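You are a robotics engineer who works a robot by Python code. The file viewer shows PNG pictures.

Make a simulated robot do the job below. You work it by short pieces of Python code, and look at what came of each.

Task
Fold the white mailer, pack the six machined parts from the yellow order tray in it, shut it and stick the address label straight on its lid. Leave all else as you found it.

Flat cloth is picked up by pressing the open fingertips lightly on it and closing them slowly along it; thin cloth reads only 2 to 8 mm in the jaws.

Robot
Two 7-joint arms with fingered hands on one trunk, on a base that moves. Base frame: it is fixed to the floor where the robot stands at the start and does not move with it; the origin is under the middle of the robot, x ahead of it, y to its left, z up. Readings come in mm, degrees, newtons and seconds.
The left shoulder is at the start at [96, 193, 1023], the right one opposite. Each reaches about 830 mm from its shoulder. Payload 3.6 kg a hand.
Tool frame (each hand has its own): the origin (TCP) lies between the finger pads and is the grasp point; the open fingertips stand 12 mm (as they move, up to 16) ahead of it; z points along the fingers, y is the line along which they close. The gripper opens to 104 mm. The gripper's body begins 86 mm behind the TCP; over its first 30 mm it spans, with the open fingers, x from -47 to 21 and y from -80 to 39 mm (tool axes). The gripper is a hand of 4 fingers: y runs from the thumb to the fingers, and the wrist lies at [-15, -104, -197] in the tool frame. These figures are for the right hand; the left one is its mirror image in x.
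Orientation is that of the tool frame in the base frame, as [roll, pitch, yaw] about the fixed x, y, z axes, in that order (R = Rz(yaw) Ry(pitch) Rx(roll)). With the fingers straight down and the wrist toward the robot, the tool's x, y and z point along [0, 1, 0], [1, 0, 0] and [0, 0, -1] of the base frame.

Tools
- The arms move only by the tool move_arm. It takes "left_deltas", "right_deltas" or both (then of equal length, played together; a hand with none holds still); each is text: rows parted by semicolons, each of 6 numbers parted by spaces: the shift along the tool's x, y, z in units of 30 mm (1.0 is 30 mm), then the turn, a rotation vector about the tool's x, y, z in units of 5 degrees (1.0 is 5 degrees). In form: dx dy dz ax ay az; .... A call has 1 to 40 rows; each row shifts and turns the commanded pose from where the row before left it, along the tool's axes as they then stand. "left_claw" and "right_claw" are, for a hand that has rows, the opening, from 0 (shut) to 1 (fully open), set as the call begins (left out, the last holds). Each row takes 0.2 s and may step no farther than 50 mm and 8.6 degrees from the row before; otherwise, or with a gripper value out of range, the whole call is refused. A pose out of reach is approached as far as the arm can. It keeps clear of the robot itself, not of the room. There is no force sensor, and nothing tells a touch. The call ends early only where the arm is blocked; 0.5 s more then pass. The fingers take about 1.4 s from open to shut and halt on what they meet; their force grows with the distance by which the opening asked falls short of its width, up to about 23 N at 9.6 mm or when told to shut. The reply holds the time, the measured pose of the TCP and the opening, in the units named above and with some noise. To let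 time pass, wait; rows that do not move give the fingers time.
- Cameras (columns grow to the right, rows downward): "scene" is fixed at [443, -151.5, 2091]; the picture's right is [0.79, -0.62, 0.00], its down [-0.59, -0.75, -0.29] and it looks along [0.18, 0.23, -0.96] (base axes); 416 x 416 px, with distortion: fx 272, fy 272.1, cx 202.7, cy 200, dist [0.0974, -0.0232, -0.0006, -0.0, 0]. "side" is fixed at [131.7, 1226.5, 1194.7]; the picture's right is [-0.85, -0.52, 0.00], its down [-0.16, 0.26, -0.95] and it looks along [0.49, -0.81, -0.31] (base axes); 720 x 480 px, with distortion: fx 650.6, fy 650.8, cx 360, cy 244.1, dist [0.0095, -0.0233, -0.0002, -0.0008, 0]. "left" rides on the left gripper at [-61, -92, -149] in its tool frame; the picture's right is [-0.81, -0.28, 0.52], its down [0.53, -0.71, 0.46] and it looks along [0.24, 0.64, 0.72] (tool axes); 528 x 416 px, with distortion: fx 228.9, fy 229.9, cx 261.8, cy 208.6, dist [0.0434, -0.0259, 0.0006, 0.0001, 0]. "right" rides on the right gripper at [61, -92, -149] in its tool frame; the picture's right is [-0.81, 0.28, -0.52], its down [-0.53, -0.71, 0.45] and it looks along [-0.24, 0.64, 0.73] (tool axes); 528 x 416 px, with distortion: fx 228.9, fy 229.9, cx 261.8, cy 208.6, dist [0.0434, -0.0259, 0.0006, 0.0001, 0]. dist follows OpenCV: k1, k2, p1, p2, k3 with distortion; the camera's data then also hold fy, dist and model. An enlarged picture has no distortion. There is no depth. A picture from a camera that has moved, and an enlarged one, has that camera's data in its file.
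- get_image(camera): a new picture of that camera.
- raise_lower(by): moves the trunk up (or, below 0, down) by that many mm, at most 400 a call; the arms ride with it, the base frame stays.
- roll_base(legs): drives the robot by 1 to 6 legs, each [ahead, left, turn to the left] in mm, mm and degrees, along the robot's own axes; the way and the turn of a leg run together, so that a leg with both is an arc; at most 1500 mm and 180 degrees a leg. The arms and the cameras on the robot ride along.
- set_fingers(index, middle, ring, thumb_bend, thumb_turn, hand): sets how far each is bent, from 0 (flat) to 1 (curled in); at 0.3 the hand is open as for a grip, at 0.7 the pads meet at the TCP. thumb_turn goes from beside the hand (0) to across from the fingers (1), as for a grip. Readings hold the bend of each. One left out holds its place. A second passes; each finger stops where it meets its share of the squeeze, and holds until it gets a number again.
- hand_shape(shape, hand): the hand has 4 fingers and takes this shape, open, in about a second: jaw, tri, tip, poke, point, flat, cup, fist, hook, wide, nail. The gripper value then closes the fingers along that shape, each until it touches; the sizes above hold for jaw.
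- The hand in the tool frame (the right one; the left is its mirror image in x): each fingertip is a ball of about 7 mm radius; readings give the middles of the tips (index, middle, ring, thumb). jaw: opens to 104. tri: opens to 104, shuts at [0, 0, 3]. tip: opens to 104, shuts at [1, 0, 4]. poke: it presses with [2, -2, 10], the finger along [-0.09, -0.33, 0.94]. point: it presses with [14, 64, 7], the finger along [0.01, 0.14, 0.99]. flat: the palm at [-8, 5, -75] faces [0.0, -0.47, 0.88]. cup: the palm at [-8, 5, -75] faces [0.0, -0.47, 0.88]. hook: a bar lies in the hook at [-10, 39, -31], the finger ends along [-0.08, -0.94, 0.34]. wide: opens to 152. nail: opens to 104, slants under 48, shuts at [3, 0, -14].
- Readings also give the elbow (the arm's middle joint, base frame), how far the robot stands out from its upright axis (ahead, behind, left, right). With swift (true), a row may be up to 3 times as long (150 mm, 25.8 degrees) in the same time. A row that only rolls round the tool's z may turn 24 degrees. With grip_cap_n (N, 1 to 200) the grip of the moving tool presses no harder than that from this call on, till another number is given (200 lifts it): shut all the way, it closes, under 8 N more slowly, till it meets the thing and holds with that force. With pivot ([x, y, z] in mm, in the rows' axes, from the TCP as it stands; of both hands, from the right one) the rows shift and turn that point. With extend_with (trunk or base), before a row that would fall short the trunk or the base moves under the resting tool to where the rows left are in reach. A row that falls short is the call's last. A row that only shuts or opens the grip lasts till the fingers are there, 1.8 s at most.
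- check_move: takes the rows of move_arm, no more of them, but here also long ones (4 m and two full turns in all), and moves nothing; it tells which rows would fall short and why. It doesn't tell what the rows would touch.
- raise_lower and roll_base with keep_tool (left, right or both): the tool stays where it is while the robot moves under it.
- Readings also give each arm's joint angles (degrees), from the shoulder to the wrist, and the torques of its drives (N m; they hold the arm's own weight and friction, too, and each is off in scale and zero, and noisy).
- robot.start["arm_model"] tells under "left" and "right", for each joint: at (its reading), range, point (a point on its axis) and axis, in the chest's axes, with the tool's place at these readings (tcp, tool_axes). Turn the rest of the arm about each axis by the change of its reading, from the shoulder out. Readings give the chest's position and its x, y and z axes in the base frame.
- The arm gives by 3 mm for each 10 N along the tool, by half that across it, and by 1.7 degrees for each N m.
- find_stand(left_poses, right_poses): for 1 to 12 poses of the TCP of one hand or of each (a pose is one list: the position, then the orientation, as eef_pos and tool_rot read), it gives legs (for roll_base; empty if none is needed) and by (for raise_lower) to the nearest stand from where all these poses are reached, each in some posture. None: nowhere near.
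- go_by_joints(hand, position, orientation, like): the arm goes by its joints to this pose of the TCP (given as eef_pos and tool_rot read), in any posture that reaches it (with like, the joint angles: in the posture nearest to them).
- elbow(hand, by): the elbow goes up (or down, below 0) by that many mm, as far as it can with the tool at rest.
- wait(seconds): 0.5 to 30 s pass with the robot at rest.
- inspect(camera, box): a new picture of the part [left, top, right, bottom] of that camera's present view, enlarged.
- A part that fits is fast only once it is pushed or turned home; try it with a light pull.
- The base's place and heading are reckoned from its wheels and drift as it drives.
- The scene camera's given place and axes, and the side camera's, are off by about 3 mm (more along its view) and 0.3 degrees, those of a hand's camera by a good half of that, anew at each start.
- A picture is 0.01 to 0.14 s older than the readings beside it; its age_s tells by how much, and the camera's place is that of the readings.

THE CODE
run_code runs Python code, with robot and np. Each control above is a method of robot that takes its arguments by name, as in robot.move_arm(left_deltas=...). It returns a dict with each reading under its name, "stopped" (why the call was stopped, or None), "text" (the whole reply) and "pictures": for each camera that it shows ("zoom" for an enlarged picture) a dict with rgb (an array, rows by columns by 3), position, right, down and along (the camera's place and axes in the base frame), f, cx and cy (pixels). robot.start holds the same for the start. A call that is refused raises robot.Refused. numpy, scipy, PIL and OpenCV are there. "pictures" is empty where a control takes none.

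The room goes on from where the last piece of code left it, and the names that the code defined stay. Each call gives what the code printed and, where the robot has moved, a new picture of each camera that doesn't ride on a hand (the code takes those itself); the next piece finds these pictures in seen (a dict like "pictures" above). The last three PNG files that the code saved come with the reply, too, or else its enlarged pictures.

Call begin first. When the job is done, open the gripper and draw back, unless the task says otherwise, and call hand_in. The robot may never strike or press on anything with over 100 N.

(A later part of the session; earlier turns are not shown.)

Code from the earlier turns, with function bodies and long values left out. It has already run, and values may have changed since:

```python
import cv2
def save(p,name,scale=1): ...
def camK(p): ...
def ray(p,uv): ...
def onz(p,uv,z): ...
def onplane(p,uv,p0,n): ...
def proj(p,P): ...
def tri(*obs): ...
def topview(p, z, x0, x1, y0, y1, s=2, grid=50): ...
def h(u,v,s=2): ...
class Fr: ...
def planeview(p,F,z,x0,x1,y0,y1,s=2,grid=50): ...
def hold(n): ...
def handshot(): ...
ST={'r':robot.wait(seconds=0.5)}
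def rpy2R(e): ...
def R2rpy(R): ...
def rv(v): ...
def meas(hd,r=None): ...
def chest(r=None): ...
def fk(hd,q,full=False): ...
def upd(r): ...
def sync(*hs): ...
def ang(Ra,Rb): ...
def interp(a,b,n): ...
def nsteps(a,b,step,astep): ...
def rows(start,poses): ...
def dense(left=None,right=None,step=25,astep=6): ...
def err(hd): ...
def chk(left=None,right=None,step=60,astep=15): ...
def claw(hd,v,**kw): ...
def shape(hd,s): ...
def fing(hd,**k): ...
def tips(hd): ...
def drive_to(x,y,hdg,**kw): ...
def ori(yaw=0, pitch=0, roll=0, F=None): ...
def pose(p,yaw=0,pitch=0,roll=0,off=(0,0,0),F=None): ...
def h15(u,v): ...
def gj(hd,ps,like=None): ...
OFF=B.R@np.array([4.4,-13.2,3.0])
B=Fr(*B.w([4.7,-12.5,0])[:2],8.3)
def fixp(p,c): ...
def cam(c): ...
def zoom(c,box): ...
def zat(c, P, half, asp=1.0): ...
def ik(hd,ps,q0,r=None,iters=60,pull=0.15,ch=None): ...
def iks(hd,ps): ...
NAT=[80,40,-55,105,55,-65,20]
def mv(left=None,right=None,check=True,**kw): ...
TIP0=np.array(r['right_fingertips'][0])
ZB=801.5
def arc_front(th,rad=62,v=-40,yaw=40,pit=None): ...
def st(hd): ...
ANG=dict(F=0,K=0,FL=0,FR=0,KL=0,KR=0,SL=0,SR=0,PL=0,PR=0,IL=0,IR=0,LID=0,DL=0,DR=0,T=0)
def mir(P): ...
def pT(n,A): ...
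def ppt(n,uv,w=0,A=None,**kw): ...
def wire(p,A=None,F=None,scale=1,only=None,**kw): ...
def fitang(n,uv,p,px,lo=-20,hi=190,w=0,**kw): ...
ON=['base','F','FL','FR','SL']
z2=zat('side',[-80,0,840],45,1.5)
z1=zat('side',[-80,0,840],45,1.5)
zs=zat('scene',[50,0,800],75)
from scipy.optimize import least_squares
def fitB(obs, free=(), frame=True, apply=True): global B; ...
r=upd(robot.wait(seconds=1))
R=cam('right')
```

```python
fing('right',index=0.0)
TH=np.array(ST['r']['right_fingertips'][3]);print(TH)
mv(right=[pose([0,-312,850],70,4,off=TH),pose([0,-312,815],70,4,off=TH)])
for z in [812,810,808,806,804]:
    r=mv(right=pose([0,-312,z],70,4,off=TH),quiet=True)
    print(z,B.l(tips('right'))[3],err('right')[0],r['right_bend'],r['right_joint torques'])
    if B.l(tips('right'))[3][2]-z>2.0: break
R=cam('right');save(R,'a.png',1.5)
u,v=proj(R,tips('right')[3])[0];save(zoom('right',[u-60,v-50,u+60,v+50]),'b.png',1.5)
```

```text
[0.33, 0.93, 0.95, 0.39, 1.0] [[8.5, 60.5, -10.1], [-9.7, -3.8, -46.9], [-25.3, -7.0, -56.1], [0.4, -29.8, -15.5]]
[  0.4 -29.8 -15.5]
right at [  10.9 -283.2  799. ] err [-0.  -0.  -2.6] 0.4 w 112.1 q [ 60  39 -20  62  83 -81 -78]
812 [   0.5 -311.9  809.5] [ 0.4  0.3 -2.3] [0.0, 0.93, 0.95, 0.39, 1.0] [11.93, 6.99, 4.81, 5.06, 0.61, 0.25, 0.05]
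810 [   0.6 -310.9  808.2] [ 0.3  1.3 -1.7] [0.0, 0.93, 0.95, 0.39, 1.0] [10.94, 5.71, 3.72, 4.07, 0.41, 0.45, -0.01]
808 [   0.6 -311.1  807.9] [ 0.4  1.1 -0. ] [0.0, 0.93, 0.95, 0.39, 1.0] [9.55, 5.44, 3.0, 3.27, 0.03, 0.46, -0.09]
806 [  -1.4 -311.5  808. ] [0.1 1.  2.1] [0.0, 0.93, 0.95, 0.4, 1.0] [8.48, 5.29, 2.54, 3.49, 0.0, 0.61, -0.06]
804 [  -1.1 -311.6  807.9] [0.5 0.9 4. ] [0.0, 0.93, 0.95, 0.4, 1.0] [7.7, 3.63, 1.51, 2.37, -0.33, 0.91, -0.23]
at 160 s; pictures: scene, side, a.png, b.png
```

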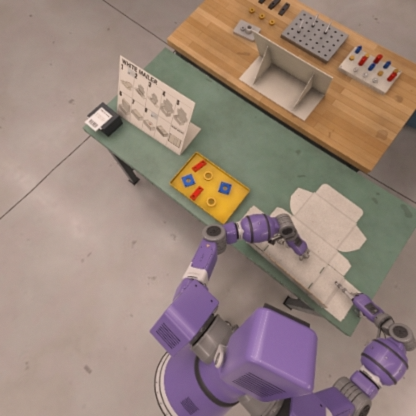

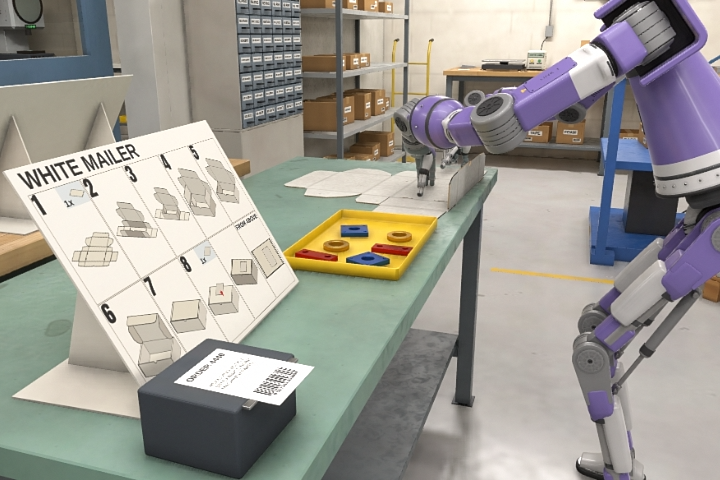

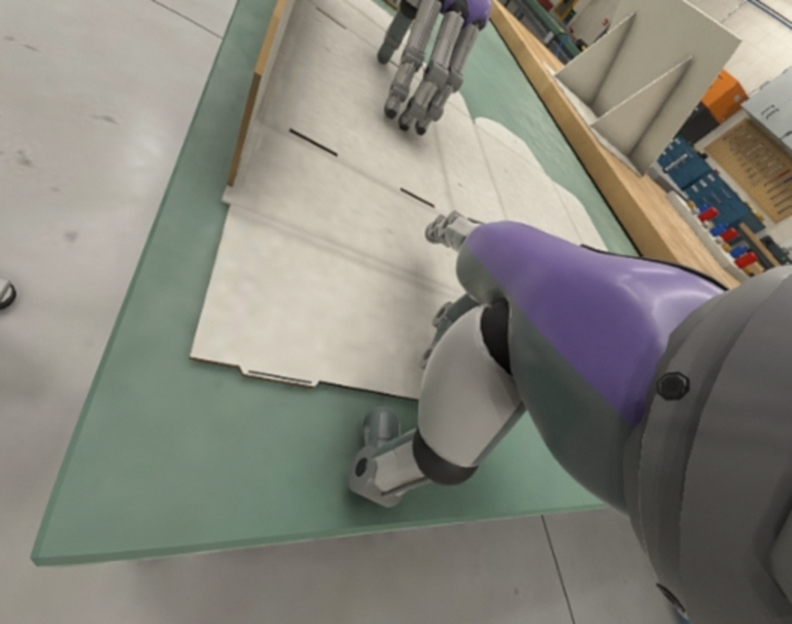

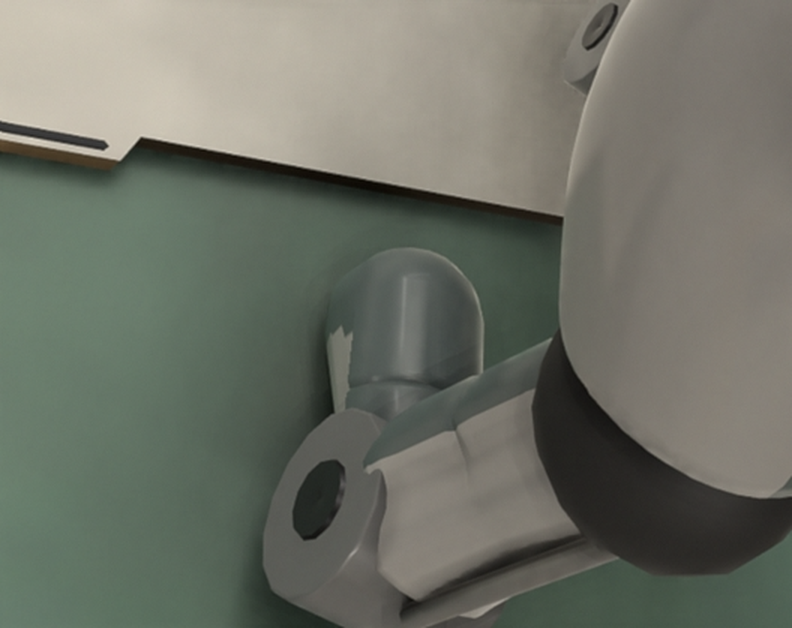

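```python
mv(right=pose([0,-312,808],70,4,off=TH),quiet=True)
ims=[]
for v in [-306,-302,-299,-296,-293]:
    r=mv(right=pose([0,v,808],70,4,off=TH),quiet=True)
    print(v,B.l(tips('right'))[3],err('right')[0]@B.R,r['right_bend'],r['right_joint torques'])
    ims.append(cv2.resize(zoom('right',[190,230,310,330])['rgb'],(480,400)))
    if B.l(tips('right'))[3][1]-v<-3.0: break
while len(ims)<6: ims.append(ims[0]*0)
save(np.vstack([np.hstack(ims[:3]),np.hstack(ims[3:6])]),'a.png')
```

```text
-306 [  -0.2 -307.9  807.9] [ 0.4 -0.3  0.5] [0.0, 0.93, 0.95, 0.39, 1.0] [9.8, 5.24, 3.51, 4.0, 0.61, 0.13, 0.02]
-302 [   0.2 -302.6  808.8] [0.8 0.4 1.7] [0.0, 0.93, 0.95, 0.39, 1.0] [9.38, 5.81, 3.42, 3.97, 0.51, 0.02, 0.05]
-299 [   0.2 -300.6  807.9] [ 0.9 -0.6  0.8] [0.0, 0.93, 0.95, 0.39, 1.0] [9.26, 4.53, 3.24, 4.51, 0.75, 0.15, 0.1]
-296 [   0.9 -299.9  806.6] [ 0.9 -1.9  0.1] [0.0, 0.93, 0.95, 0.38, 1.0] [9.49, 3.03, 2.78, 4.58, 1.21, 0.1, 0.14]
at 165 s; pictures: scene, side, a.png
```

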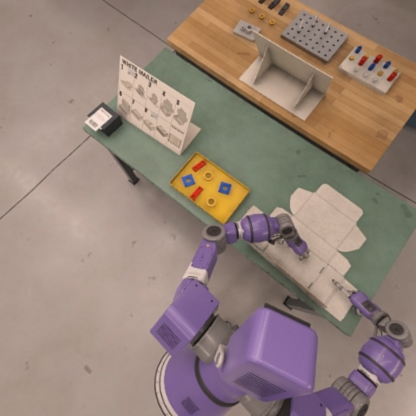

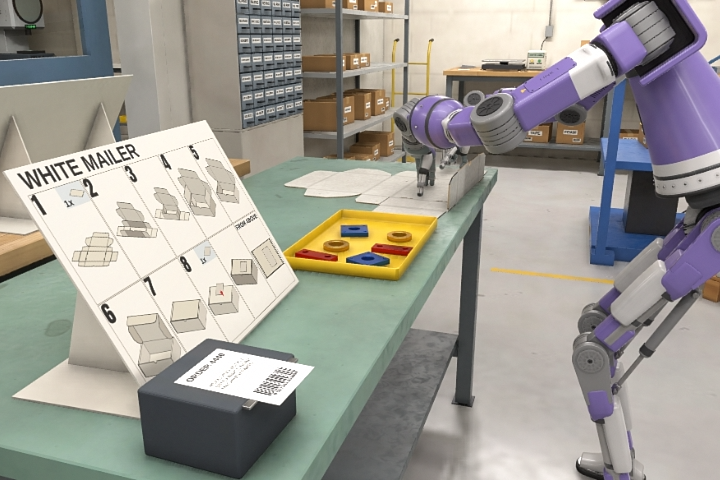

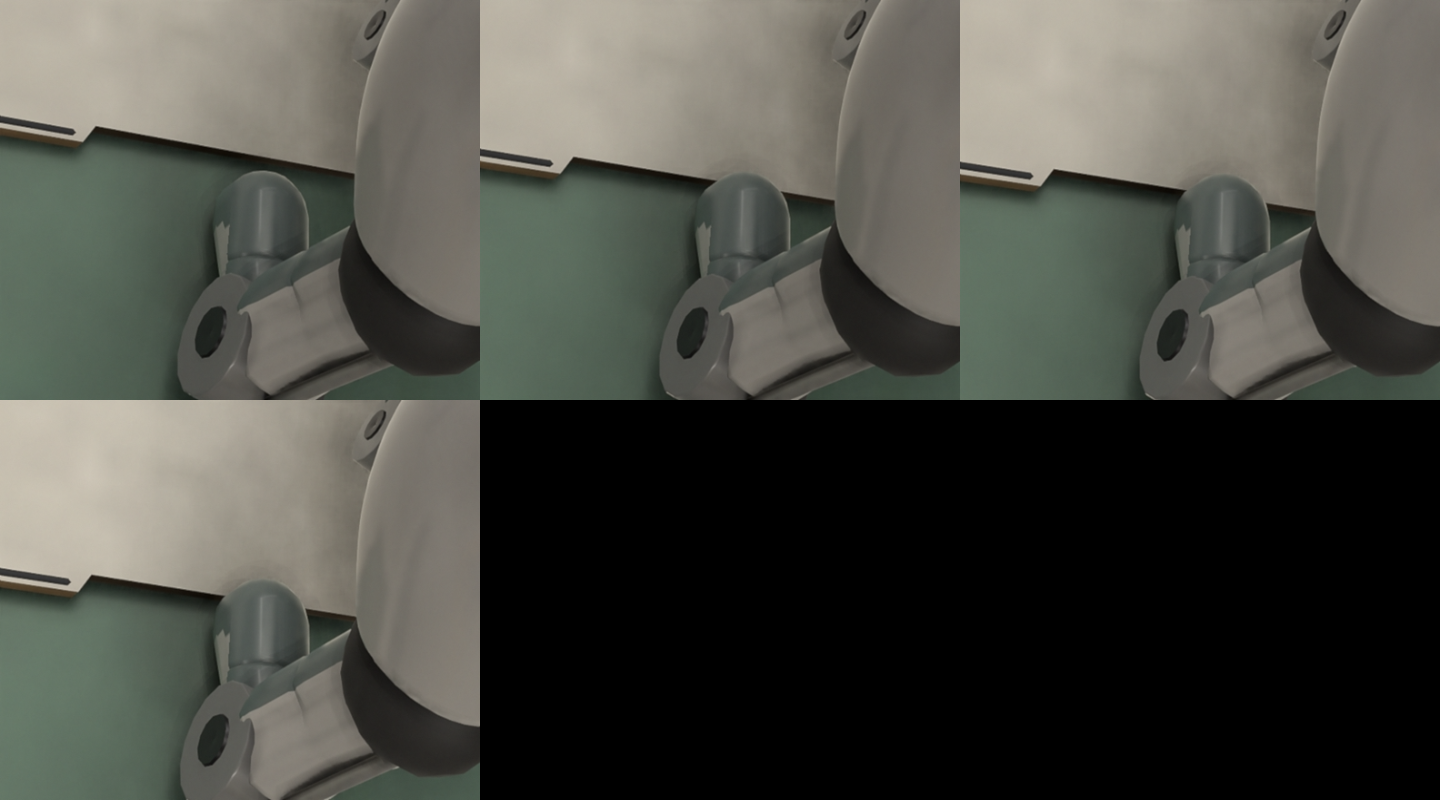

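```python
ims=[]
for v,z in [(-296,812),(-295.5,816),(-295,822)]:
    r=mv(right=pose([0,v,z],70,4,off=TH),quiet=True)
    print(v,B.l(tips('right'))[3],err('right')[0]@B.R,r['right_bend'],r['right_joint torques'])
    ims.append(cv2.resize(zoom('right',[130,190,310,340])['rgb'],(480,400)))
save(np.hstack(ims[:3]),'a.png');save(cam('left'),'b.png',1.5)
```

```text
-296 [  -0.9 -299.6  808.7] [-0.3 -1.1 -1.9] [0.0, 0.93, 0.95, 0.38, 1.0] [10.9, 4.11, 4.32, 5.87, 1.76, -0.04, 0.3]
-295.5 [   0.1 -299.1  813.8] [ 0.7 -1.  -0.7] [0.0, 0.93, 0.95, 0.38, 1.0] [11.76, 4.14, 4.2, 5.9, 1.74, 0.02, 0.28]
-295 [  -1.2 -299.6  818. ] [-0.6 -2.  -2.5] [0.0, 0.93, 0.95, 0.38, 1.0] [12.14, 4.7, 4.36, 6.03, 1.57, 0.13, 0.26]
at 174 s; pictures: scene, side, a.png, b.png
```

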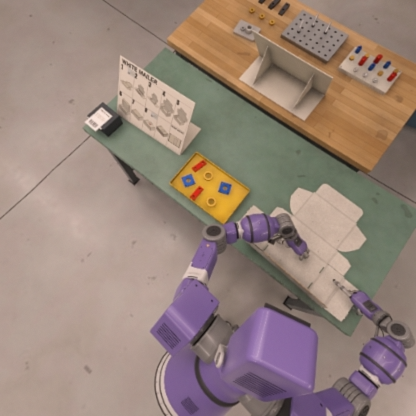

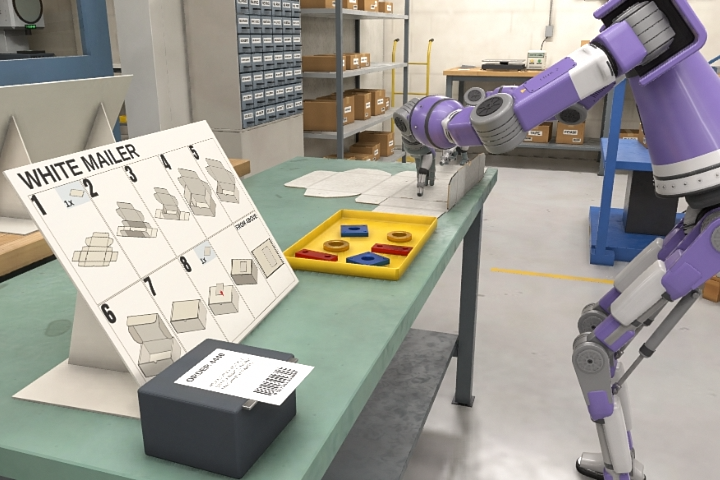

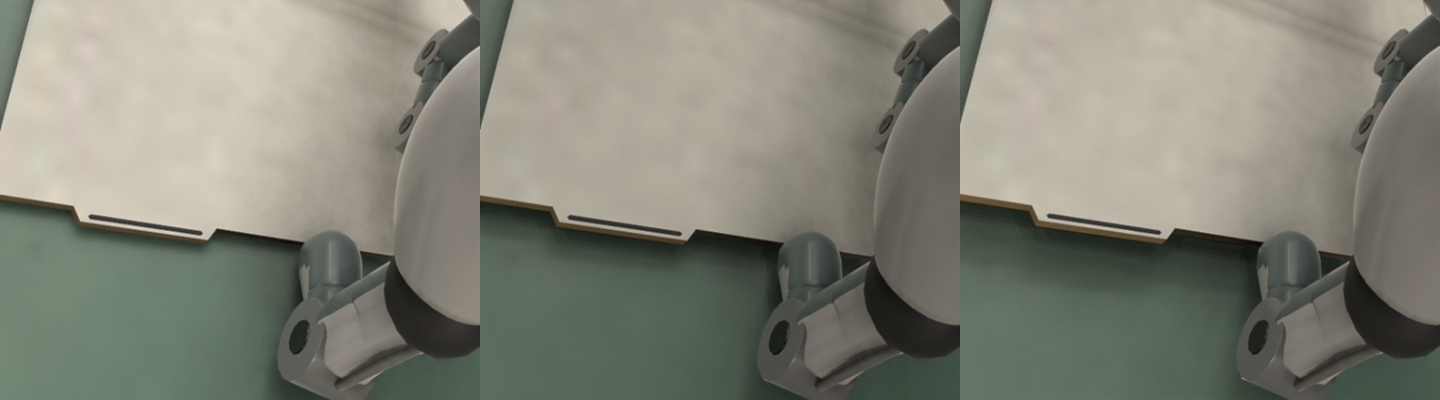

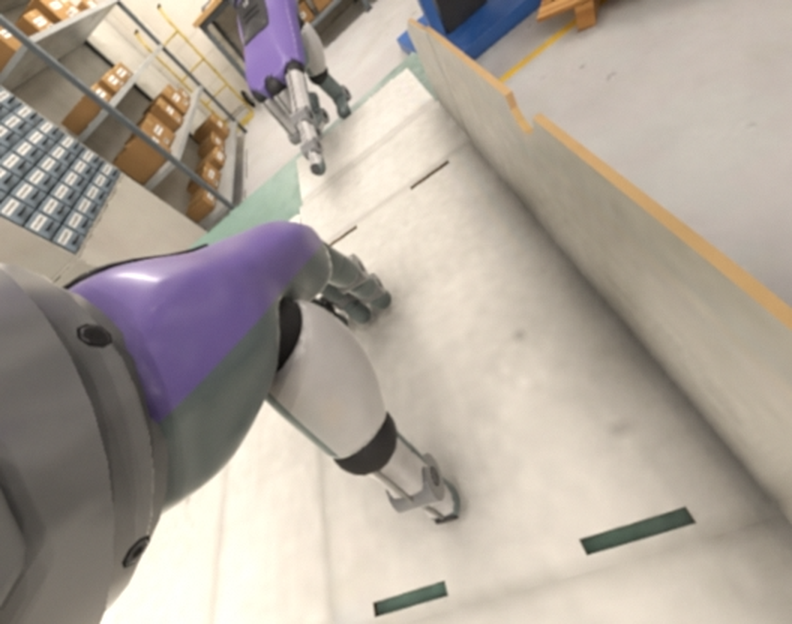

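```python
mv(right=[pose([0,-296,810],70,4,off=TH),pose([0,-315,811],70,4,off=TH),pose([0,-320,900],70,4,off=TH)],step=10)
ZT=800
TE=[onz(R,h15(38,556),ZT),onz(R,h15(600,505),ZT),onz(R,h15(236,10),ZT)]
print([B.l(t) for t in TE])
S=cam('scene');print([B.l(onz(S,p,ZT)) for p in [(349,336),(414,228),(84,127)]])
def simchest(du,dv,dyaw=0,dz=0):
    c,C=chest();x,y,hh=ST['r']['robot x, y, heading'];o=np.array([x,y,0]);Rz=rv([0,0,dyaw])
    return (Rz@(c-o)+o+B.R@np.array([du,dv,dz]),Rz@C)
print('base',B.l(ST['r']['robot x, y, heading'][:2]+[0]))
def arc_back(th,rad=112,v=-100,yaw=90,pit=45,roll=0):
    t=np.radians(th);p=np.array([84+rad*np.cos(t)+8.5*np.sin(t),v,ZB+rad*np.sin(t)-8.5*np.cos(t)])
    return pose(p,yaw,pit,roll,off=TIP0)
for du,dv,dy in [(130,0,0),(150,-100,20),(200,-250,40),(300,-400,60)]:
    ch=simchest(du,dv,dy);print(du,dv,dy)
    for hd,ps in [('right',arc_back(-5)),('right',arc_back(60,roll=25)),('right',arc_back(125,roll=50)),('left',pose([-25,30,812],-20)),('left',pose([40,30,812],-50))]:
        q,e,m,el=ik(hd,ps,NAT,ch=ch,pull=0.4);print('  ',hd,np.round(q).astype(int),'e %.0f m %.0f'%(e,m),np.round(el))
```

```text
right at [  12.  -290.7  885.2] err [ 1.1  0.5 -1.4] 0.4 w 113.5 q [ 64  44 -17  71  85 -88 -68]
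[array([ -99.2, -354.3,  800. ]), array([ 162.6, -339.9,  800. ]), array([-120.9,   12.5,  800. ])]
[array([ -99.9, -350. ,  800. ]), array([ 484.4, -314.9,  800. ]), array([-191.3, 1235.8,  800. ])]
base [-515.2   30.7    0. ]
130 0 0
   right [  79   17  -23    2  106 -104 -127] e 152 m 0 [ -74. -247. 1035.]
   right [  69   20   -5   27   95 -108  -87] e 34 m 7 [-110. -272. 1001.]
   right [ 38  35 -14  69 121 -97 -53] e 0 m 18 [-249. -336.  948.]
   left [ 42  26 -58 129   2 -88  45] e 0 m 15 [-223.  334.  920.]
   left [ 63  35 -64 114  37 -63  20] e 0 m 30 [-146.  378.  989.]
150 -100 20
   right [  55   25    6   25  101  -96 -120] e 71 m 19 [ -49. -307.  965.]
   right [ 37  30   5  62 111 -91 -75] e 0 m 24 [-117. -354.  938.]
   right [  6  31  11  94 119 -83 -49] e 0 m 32 [-250. -408.  937.]
   left [ 53  31 -66 127  17 -76  37] e 0 m 17 [-286.  309.  952.]
   left [ 68  29 -68 107  51 -60  -2] e 0 m 37 [-225.  319.  993.]
200 -250 40
   right [ 41  45 -49  48  -4  62  42] e 0 m 46 [  43. -443.  974.]
   right [ 29  69 -50  93  14  43  57] e 0 m 51 [  50. -536. 1066.]
   right [ 13  72 -52 114  29  37  53] e 0 m 30 [  26. -561. 1074.]
   left [ 60  39 -64 120  41 -61  11] e 0 m 24 [-379.  203.  989.]
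   left [ 72  27 -66  96  72 -63 -34] e 0 m 48 [-295.  197. 1005.]
300 -400 60
   right [ 10  43 -24  79   6  36  26] e 0 m 65 [ 136. -554.  961.]
   right [ -7  51 -15 112  18  19  39] e 0 m 32 [ 139. -612. 1009.]
   right [-13  36 -24 122  18  13  42] e 0 m 22 [  58. -628.  977.]
   left [ 68  38 -61 102  71 -60 -30] e 0 m 42 [-403.   28. 1010.]
   left [ 79  20 -64  75  87 -74 -67] e 0 m 41 [-292.   35. 1023.]
at 181 s; pictures: scene, side
```

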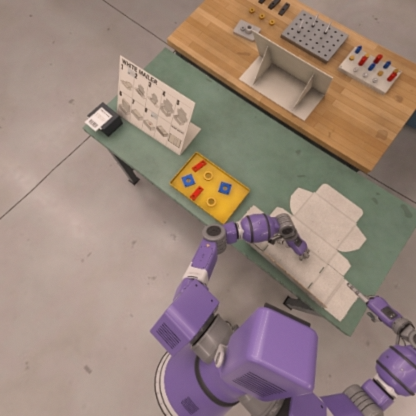

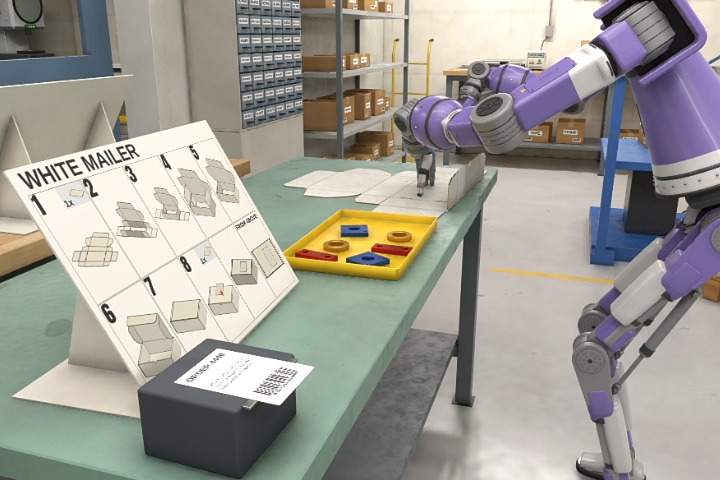

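```python
D=cam('side');print('blue',onz(D,(600,264),0),'pallet',onz(D,(705,300),0))
mv(left=[pose([25,35,900],-85),pose([-20,120,1030],-40)],right=[pose([0,-300,960],60),pose([-20,-250,1030],30)])
shape('right','jaw');claw('right',1)
p=B.w([-480,-565,0]);drive_to(p[0],p[1],B.yaw+50)
p=B.w([-320,-565,0]);drive_to(p[0],p[1],ST['r']['robot x, y, heading'][2])
print(B.l(ST['r']['robot x, y, heading'][:2]+[0]),B.l(meas('left')[0]),B.l(meas('right')[0]))
L=cam('left');R=cam('right');save(np.hstack([wire(L,scale=1.5),wire(R,scale=1.5)]),'a.png')
```

```text
blue [  756.4 -2309.4     0. ] pallet [  223.2 -2047.9     0. ]
left at [ -19.2  120.5 1028.6] err [ 0.8  0.5 -1.4] 0.2 w 95.0 q [ 89  45 -51 117  67 -81  22]
right at [ -19.9 -251.  1028.8] err [ 0.1 -1.  -1.2] 0.4 w 113.5 q [ 64  54 -14 110  70 -89   0]
right width 98.8 [0.31, 0.3, 0.3, 0.11, 0.97]
[469.3, -979.8, 59.7]
[630.2, -938.7, 60.0]
[-317.4 -563.1    0. ] [ -74.9 -114.7 1028.4] [ 214.  -347.5 1027. ]
at 202 s; pictures: scene, side, a.png
```

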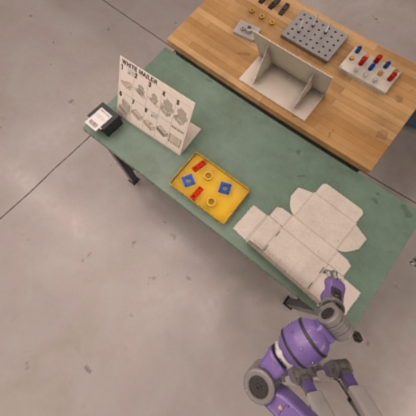

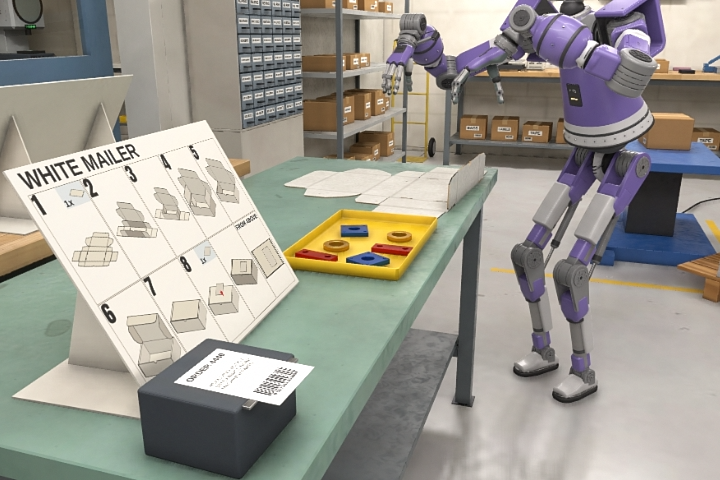

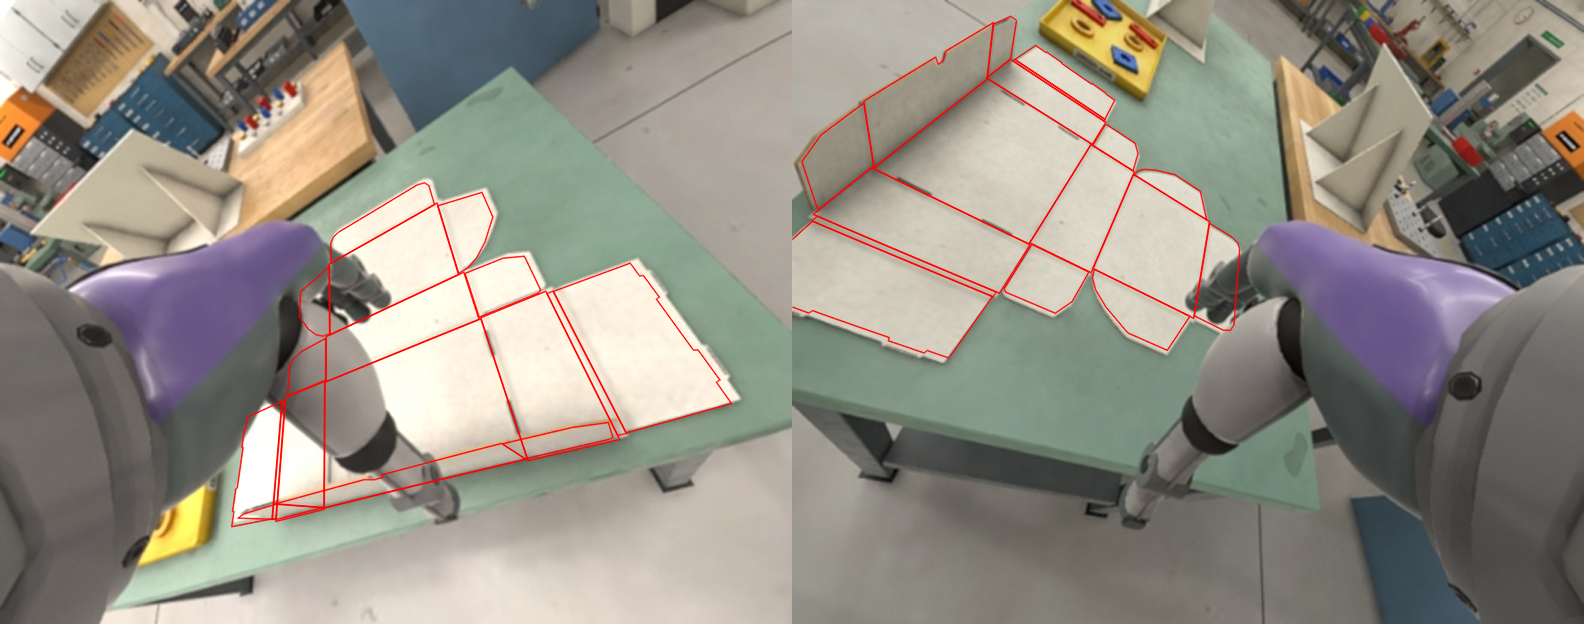

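```python
mv(right=pose([150,-520,1050],70),step=30)
mv(left=[pose([5,-30,930],-35),pose([5,-30,830],-35),pose([5,-30,816],-35),pose([5,-30,812],-35)],lc=0.85);st('left')
mv(left=pose([5,-270,812],-35),step=10);st('left')
Bold=B;B=Fr(*B.w([0,-240,0])[:2],B.yaw)
L=cam('left');R=cam('right');save(np.hstack([wire(L,scale=1.5),wire(R,scale=1.5)]),'a.png')
zs=zat('scene',[50,0,800],75);save(wire(zs,scale=2.5),'b.png')
```

```text
right at [ 148.  -519.7 1050.5] err [-2.   0.3  0.5] 0.4 w 98.8 q [  16   56   46  140   82 -101    9]
left at [  5.3 -31.3 815. ] err [ 0.3 -1.3  3. ] 0.4 w 88.1 q [ 87  14 -52  36  87 -73 -79]
left tips [[44, -66, 811], [53, -50, 812], [63, -39, 816], [-37, -1, 811]] bend [0.36, 0.37, 0.36, 0.36, 0.98] tq [3.2, 0.2, 0.24, -0.09] err [ 0.3 -1.3  3. ]
left at [   5.5 -269.4  813.8] err [0.5 0.6 1.8] 0.6 w 88.8 q [ 71  23 -65  97  65 -63 -26]
left tips [[44, -304, 810], [54, -289, 811], [64, -277, 815], [-37, -239, 810]] bend [0.36, 0.36, 0.36, 0.36, 0.98] tq [3.7, 0.49, -0.04, -0.01] err [0.5 0.6 1.8]
at 216 s; pictures: scene, side, a.png, b.png
```

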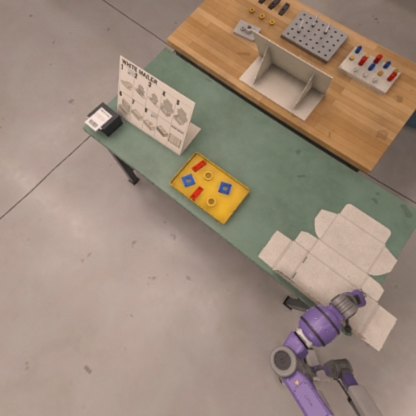

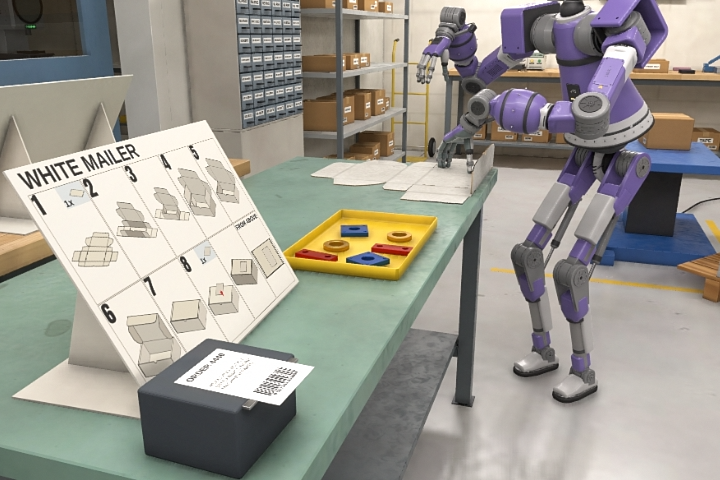

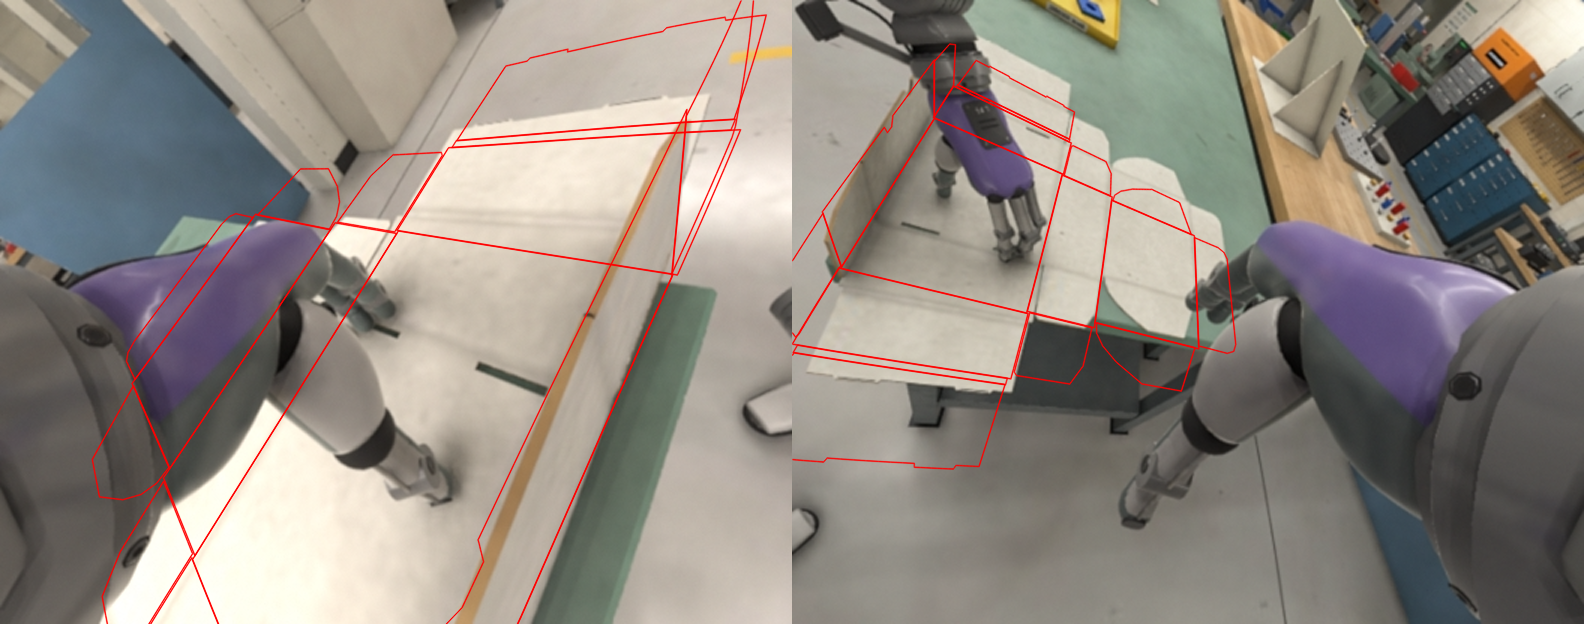

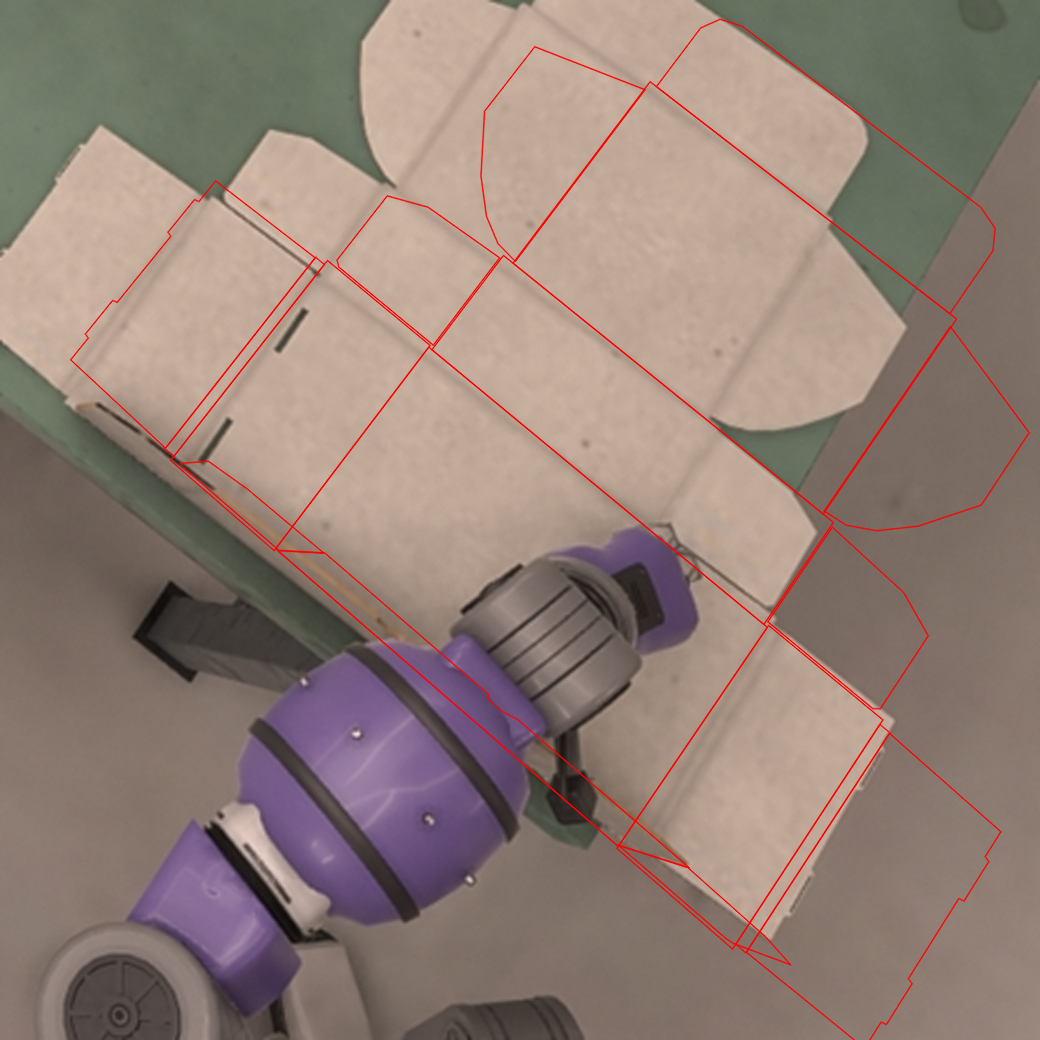

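```python
fitB([(zs,2.5,'base',(44.5,121.5),1.5,(291,330)),(zs,2.5,'base',(-44.5,121.5),1.5,(216,440)),(zs,2.5,'IR',(78.5,-295),1.5,(894,720)),(zs,2.5,'IL',(78.5,295),1.5,(100,126)),(zs,2.5,'DR',(298,-189),1.5,(906,327))])
mv(left=[pose([5,-105,930],-35),pose([-84,-50,940],0)],lc=0.6)
L=cam('left');R=cam('right');save(np.hstack([wire(L,scale=1.5),wire(R,scale=1.5)]),'a.png')
```

```text
shift [-5.4 76.2  0. ] yaw 12.95 {} res [0.3 0.6 0.3 0.8 0.3]
left at [-86.7 -51.6 939.3] err [-2.7 -1.6 -0.7] 0.5 w 63.8 q [ 71  42 -53 132  50 -80  26]
at 219 s; pictures: scene, side, a.png
```

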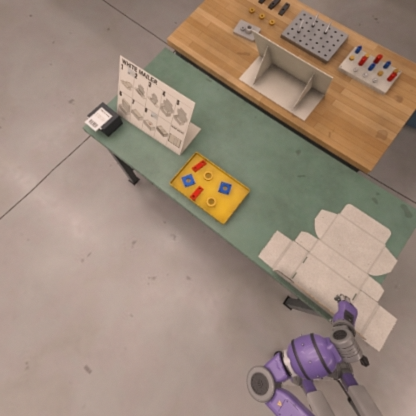

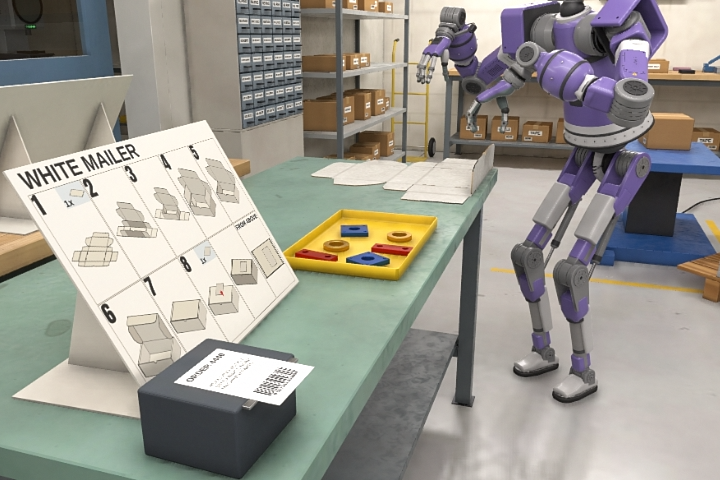

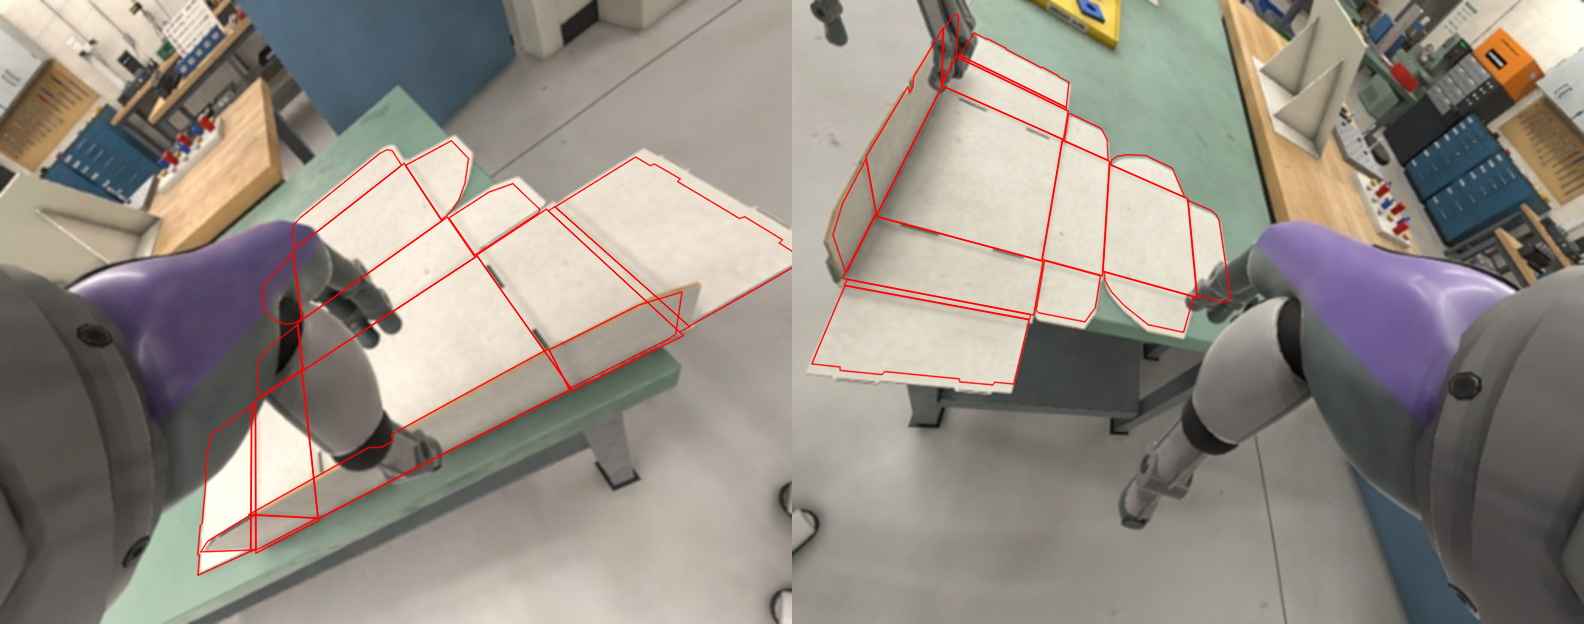

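```python
Bs=B
fitB([(L,1.5,'base',(44.5,-121.5),1.5,(495,276)),(L,1.5,'IR',(78.5,-295),1.5,(645,149)),(L,1.5,'DR',(298,-189),1.5,(456,135)),(R,1.5,'base',(-44.5,121.5),1.5,(180,105)),(R,1.5,'base',(44.5,121.5),1.5,(246,133)),(R,1.5,'base',(-44.5,-121.5),1.5,(128,230)),(R,1.5,'base',(44.5,-121.5),1.5,(216,254)),(R,1.5,'IR',(78.5,-295),1.5,(222,391))])
OFF=OFF+B.o-Bs.o
print('table corner',B.l(onz(L,h15(679,360),800)),B.l(onz(L,h15(398,87),800)))
mv(left=pose([-84,-45,858],0),step=15)
claw('left',0,grip_cap_n=12);st('left')
mv(left=pose([-74,-45-78,858],0),step=10);st('left')
claw('left',0.5)
B=Fr(*B.w([10,-78,0])[:2],B.yaw)
mv(left=pose([-84,-45,940],0))
L=cam('left');R=cam('right');save(np.hstack([wire(L,scale=1.5),wire(R,scale=1.5)]),'a.png')
```

```text
shift [ 1.5 -9.1  0. ] yaw 12.81 {} res [0.3 0.7 0.7 0.6 1.7 1.1 1.5 1.2]
table corner [ -99.4 -187.2  800. ] [ 565.4 -175.6  800. ]
left at [-86.1 -45.8 857.5] err [-2.1 -0.8 -0.5] 0.4 w 63.8 q [ 62  42 -58 126  40 -69  22]
left width 0.3 [0.71, 0.71, 0.71, 0.67, 1.0]
left tips [[-83, -51, 855], [-83, -35, 854], [-84, -18, 857], [-99, -45, 855]] bend [0.71, 0.71, 0.71, 0.67, 1.0] tq [3.65, -0.15, 0.57, -0.03] err [-1.9 -0.6 -0.2]
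left at [ -75.2 -125.5  859.3] err [-1.2 -2.5  1.3] 0.5 w 0.3 q [ 60  32 -64 131  28 -79  32]
left tips [[-73, -131, 855], [-74, -115, 856], [-77, -98, 860], [-86, -127, 856]] bend [0.7, 0.71, 0.72, 0.68, 1.0] tq [4.44, -0.16, 0.56, -0.07] err [-1.2 -2.5  1.3]
left width 51.6 [0.5, 0.5, 0.5, 0.5, 1.0]
left at [-85.6 -45.5 940.8] err [-1.6 -0.5  0.8] 0.4 w 52.2 q [ 70  28 -59 138  39 -92  36]
at 228 s; pictures: scene, side, a.png
```

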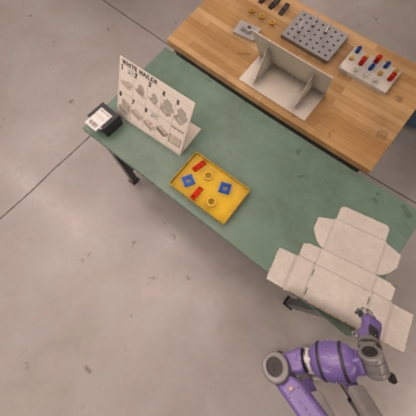

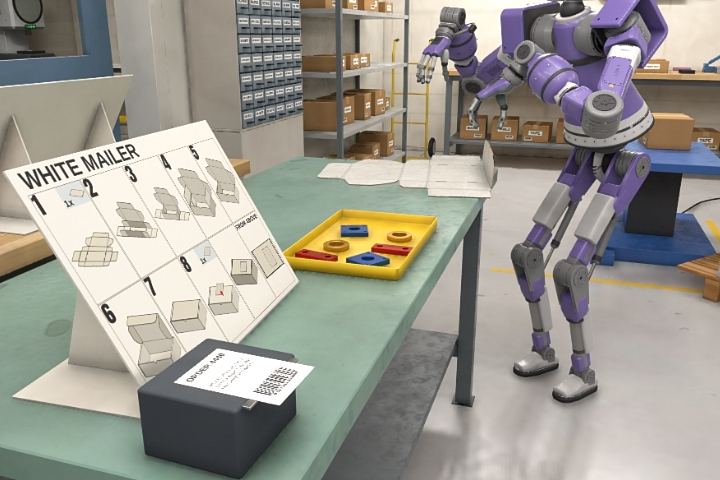

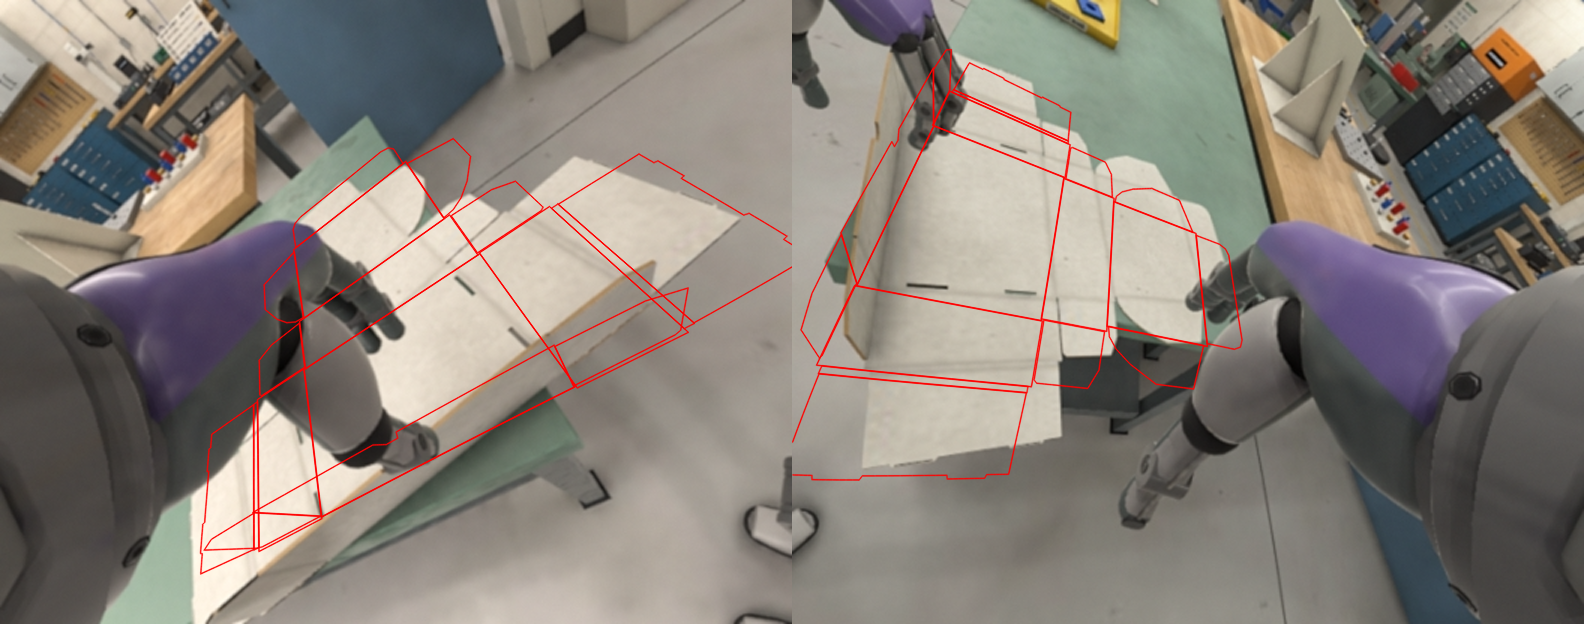

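```python
TC=Bold.w([0,0,0])*0
fitB([(L,1.5,'base',(44.5,-121.5),1.5,(464,286)),(L,1.5,'IR',(78.5,-295),1.5,(574,156)),(L,1.5,'IR',(-78.5,-295),1.5,(741,218)),(R,1.5,'base',(44.5,121.5),1.5,(222,148)),(R,1.5,'base',(-44.5,-121.5),1.5,(135,286)),(R,1.5,'base',(44.5,-121.5),1.5,(228,292)),(R,1.5,'IR',(78.5,-295),1.5,(269,437)),(R,1.5,'IR',(-78.5,-295),1.5,(70,467))])
TC=onz(L,h15(583,445),800);TFar=onz(L,h15(366,117),800)
print(B.l(TC),B.l(TFar),np.degrees(np.arctan2(*(TFar-TC)[1::-1])))
TB=Fr(TC[0],TC[1],13.7)
print('box in table frame',TB.l(B.o),'robot',TB.l(ST['r']['robot x, y, heading'][:2]+[0]))
save(np.hstack([wire(L,scale=1.5),wire(R,scale=1.5)]),'a.png')
```

```text
shift [-10.3  14.7   0. ] yaw 23.79 {} res [0.6 0.7 1.1 1.3 0.4 0.6 0.7 1.1]
[-132.5  -99.4  800. ] [ 532.3 -222.4  800. ] 13.31701908228708
box in table frame [113.1 121.1   0. ] robot [-225.7 -183.     0. ]
at 228 s; pictures: a.png
```

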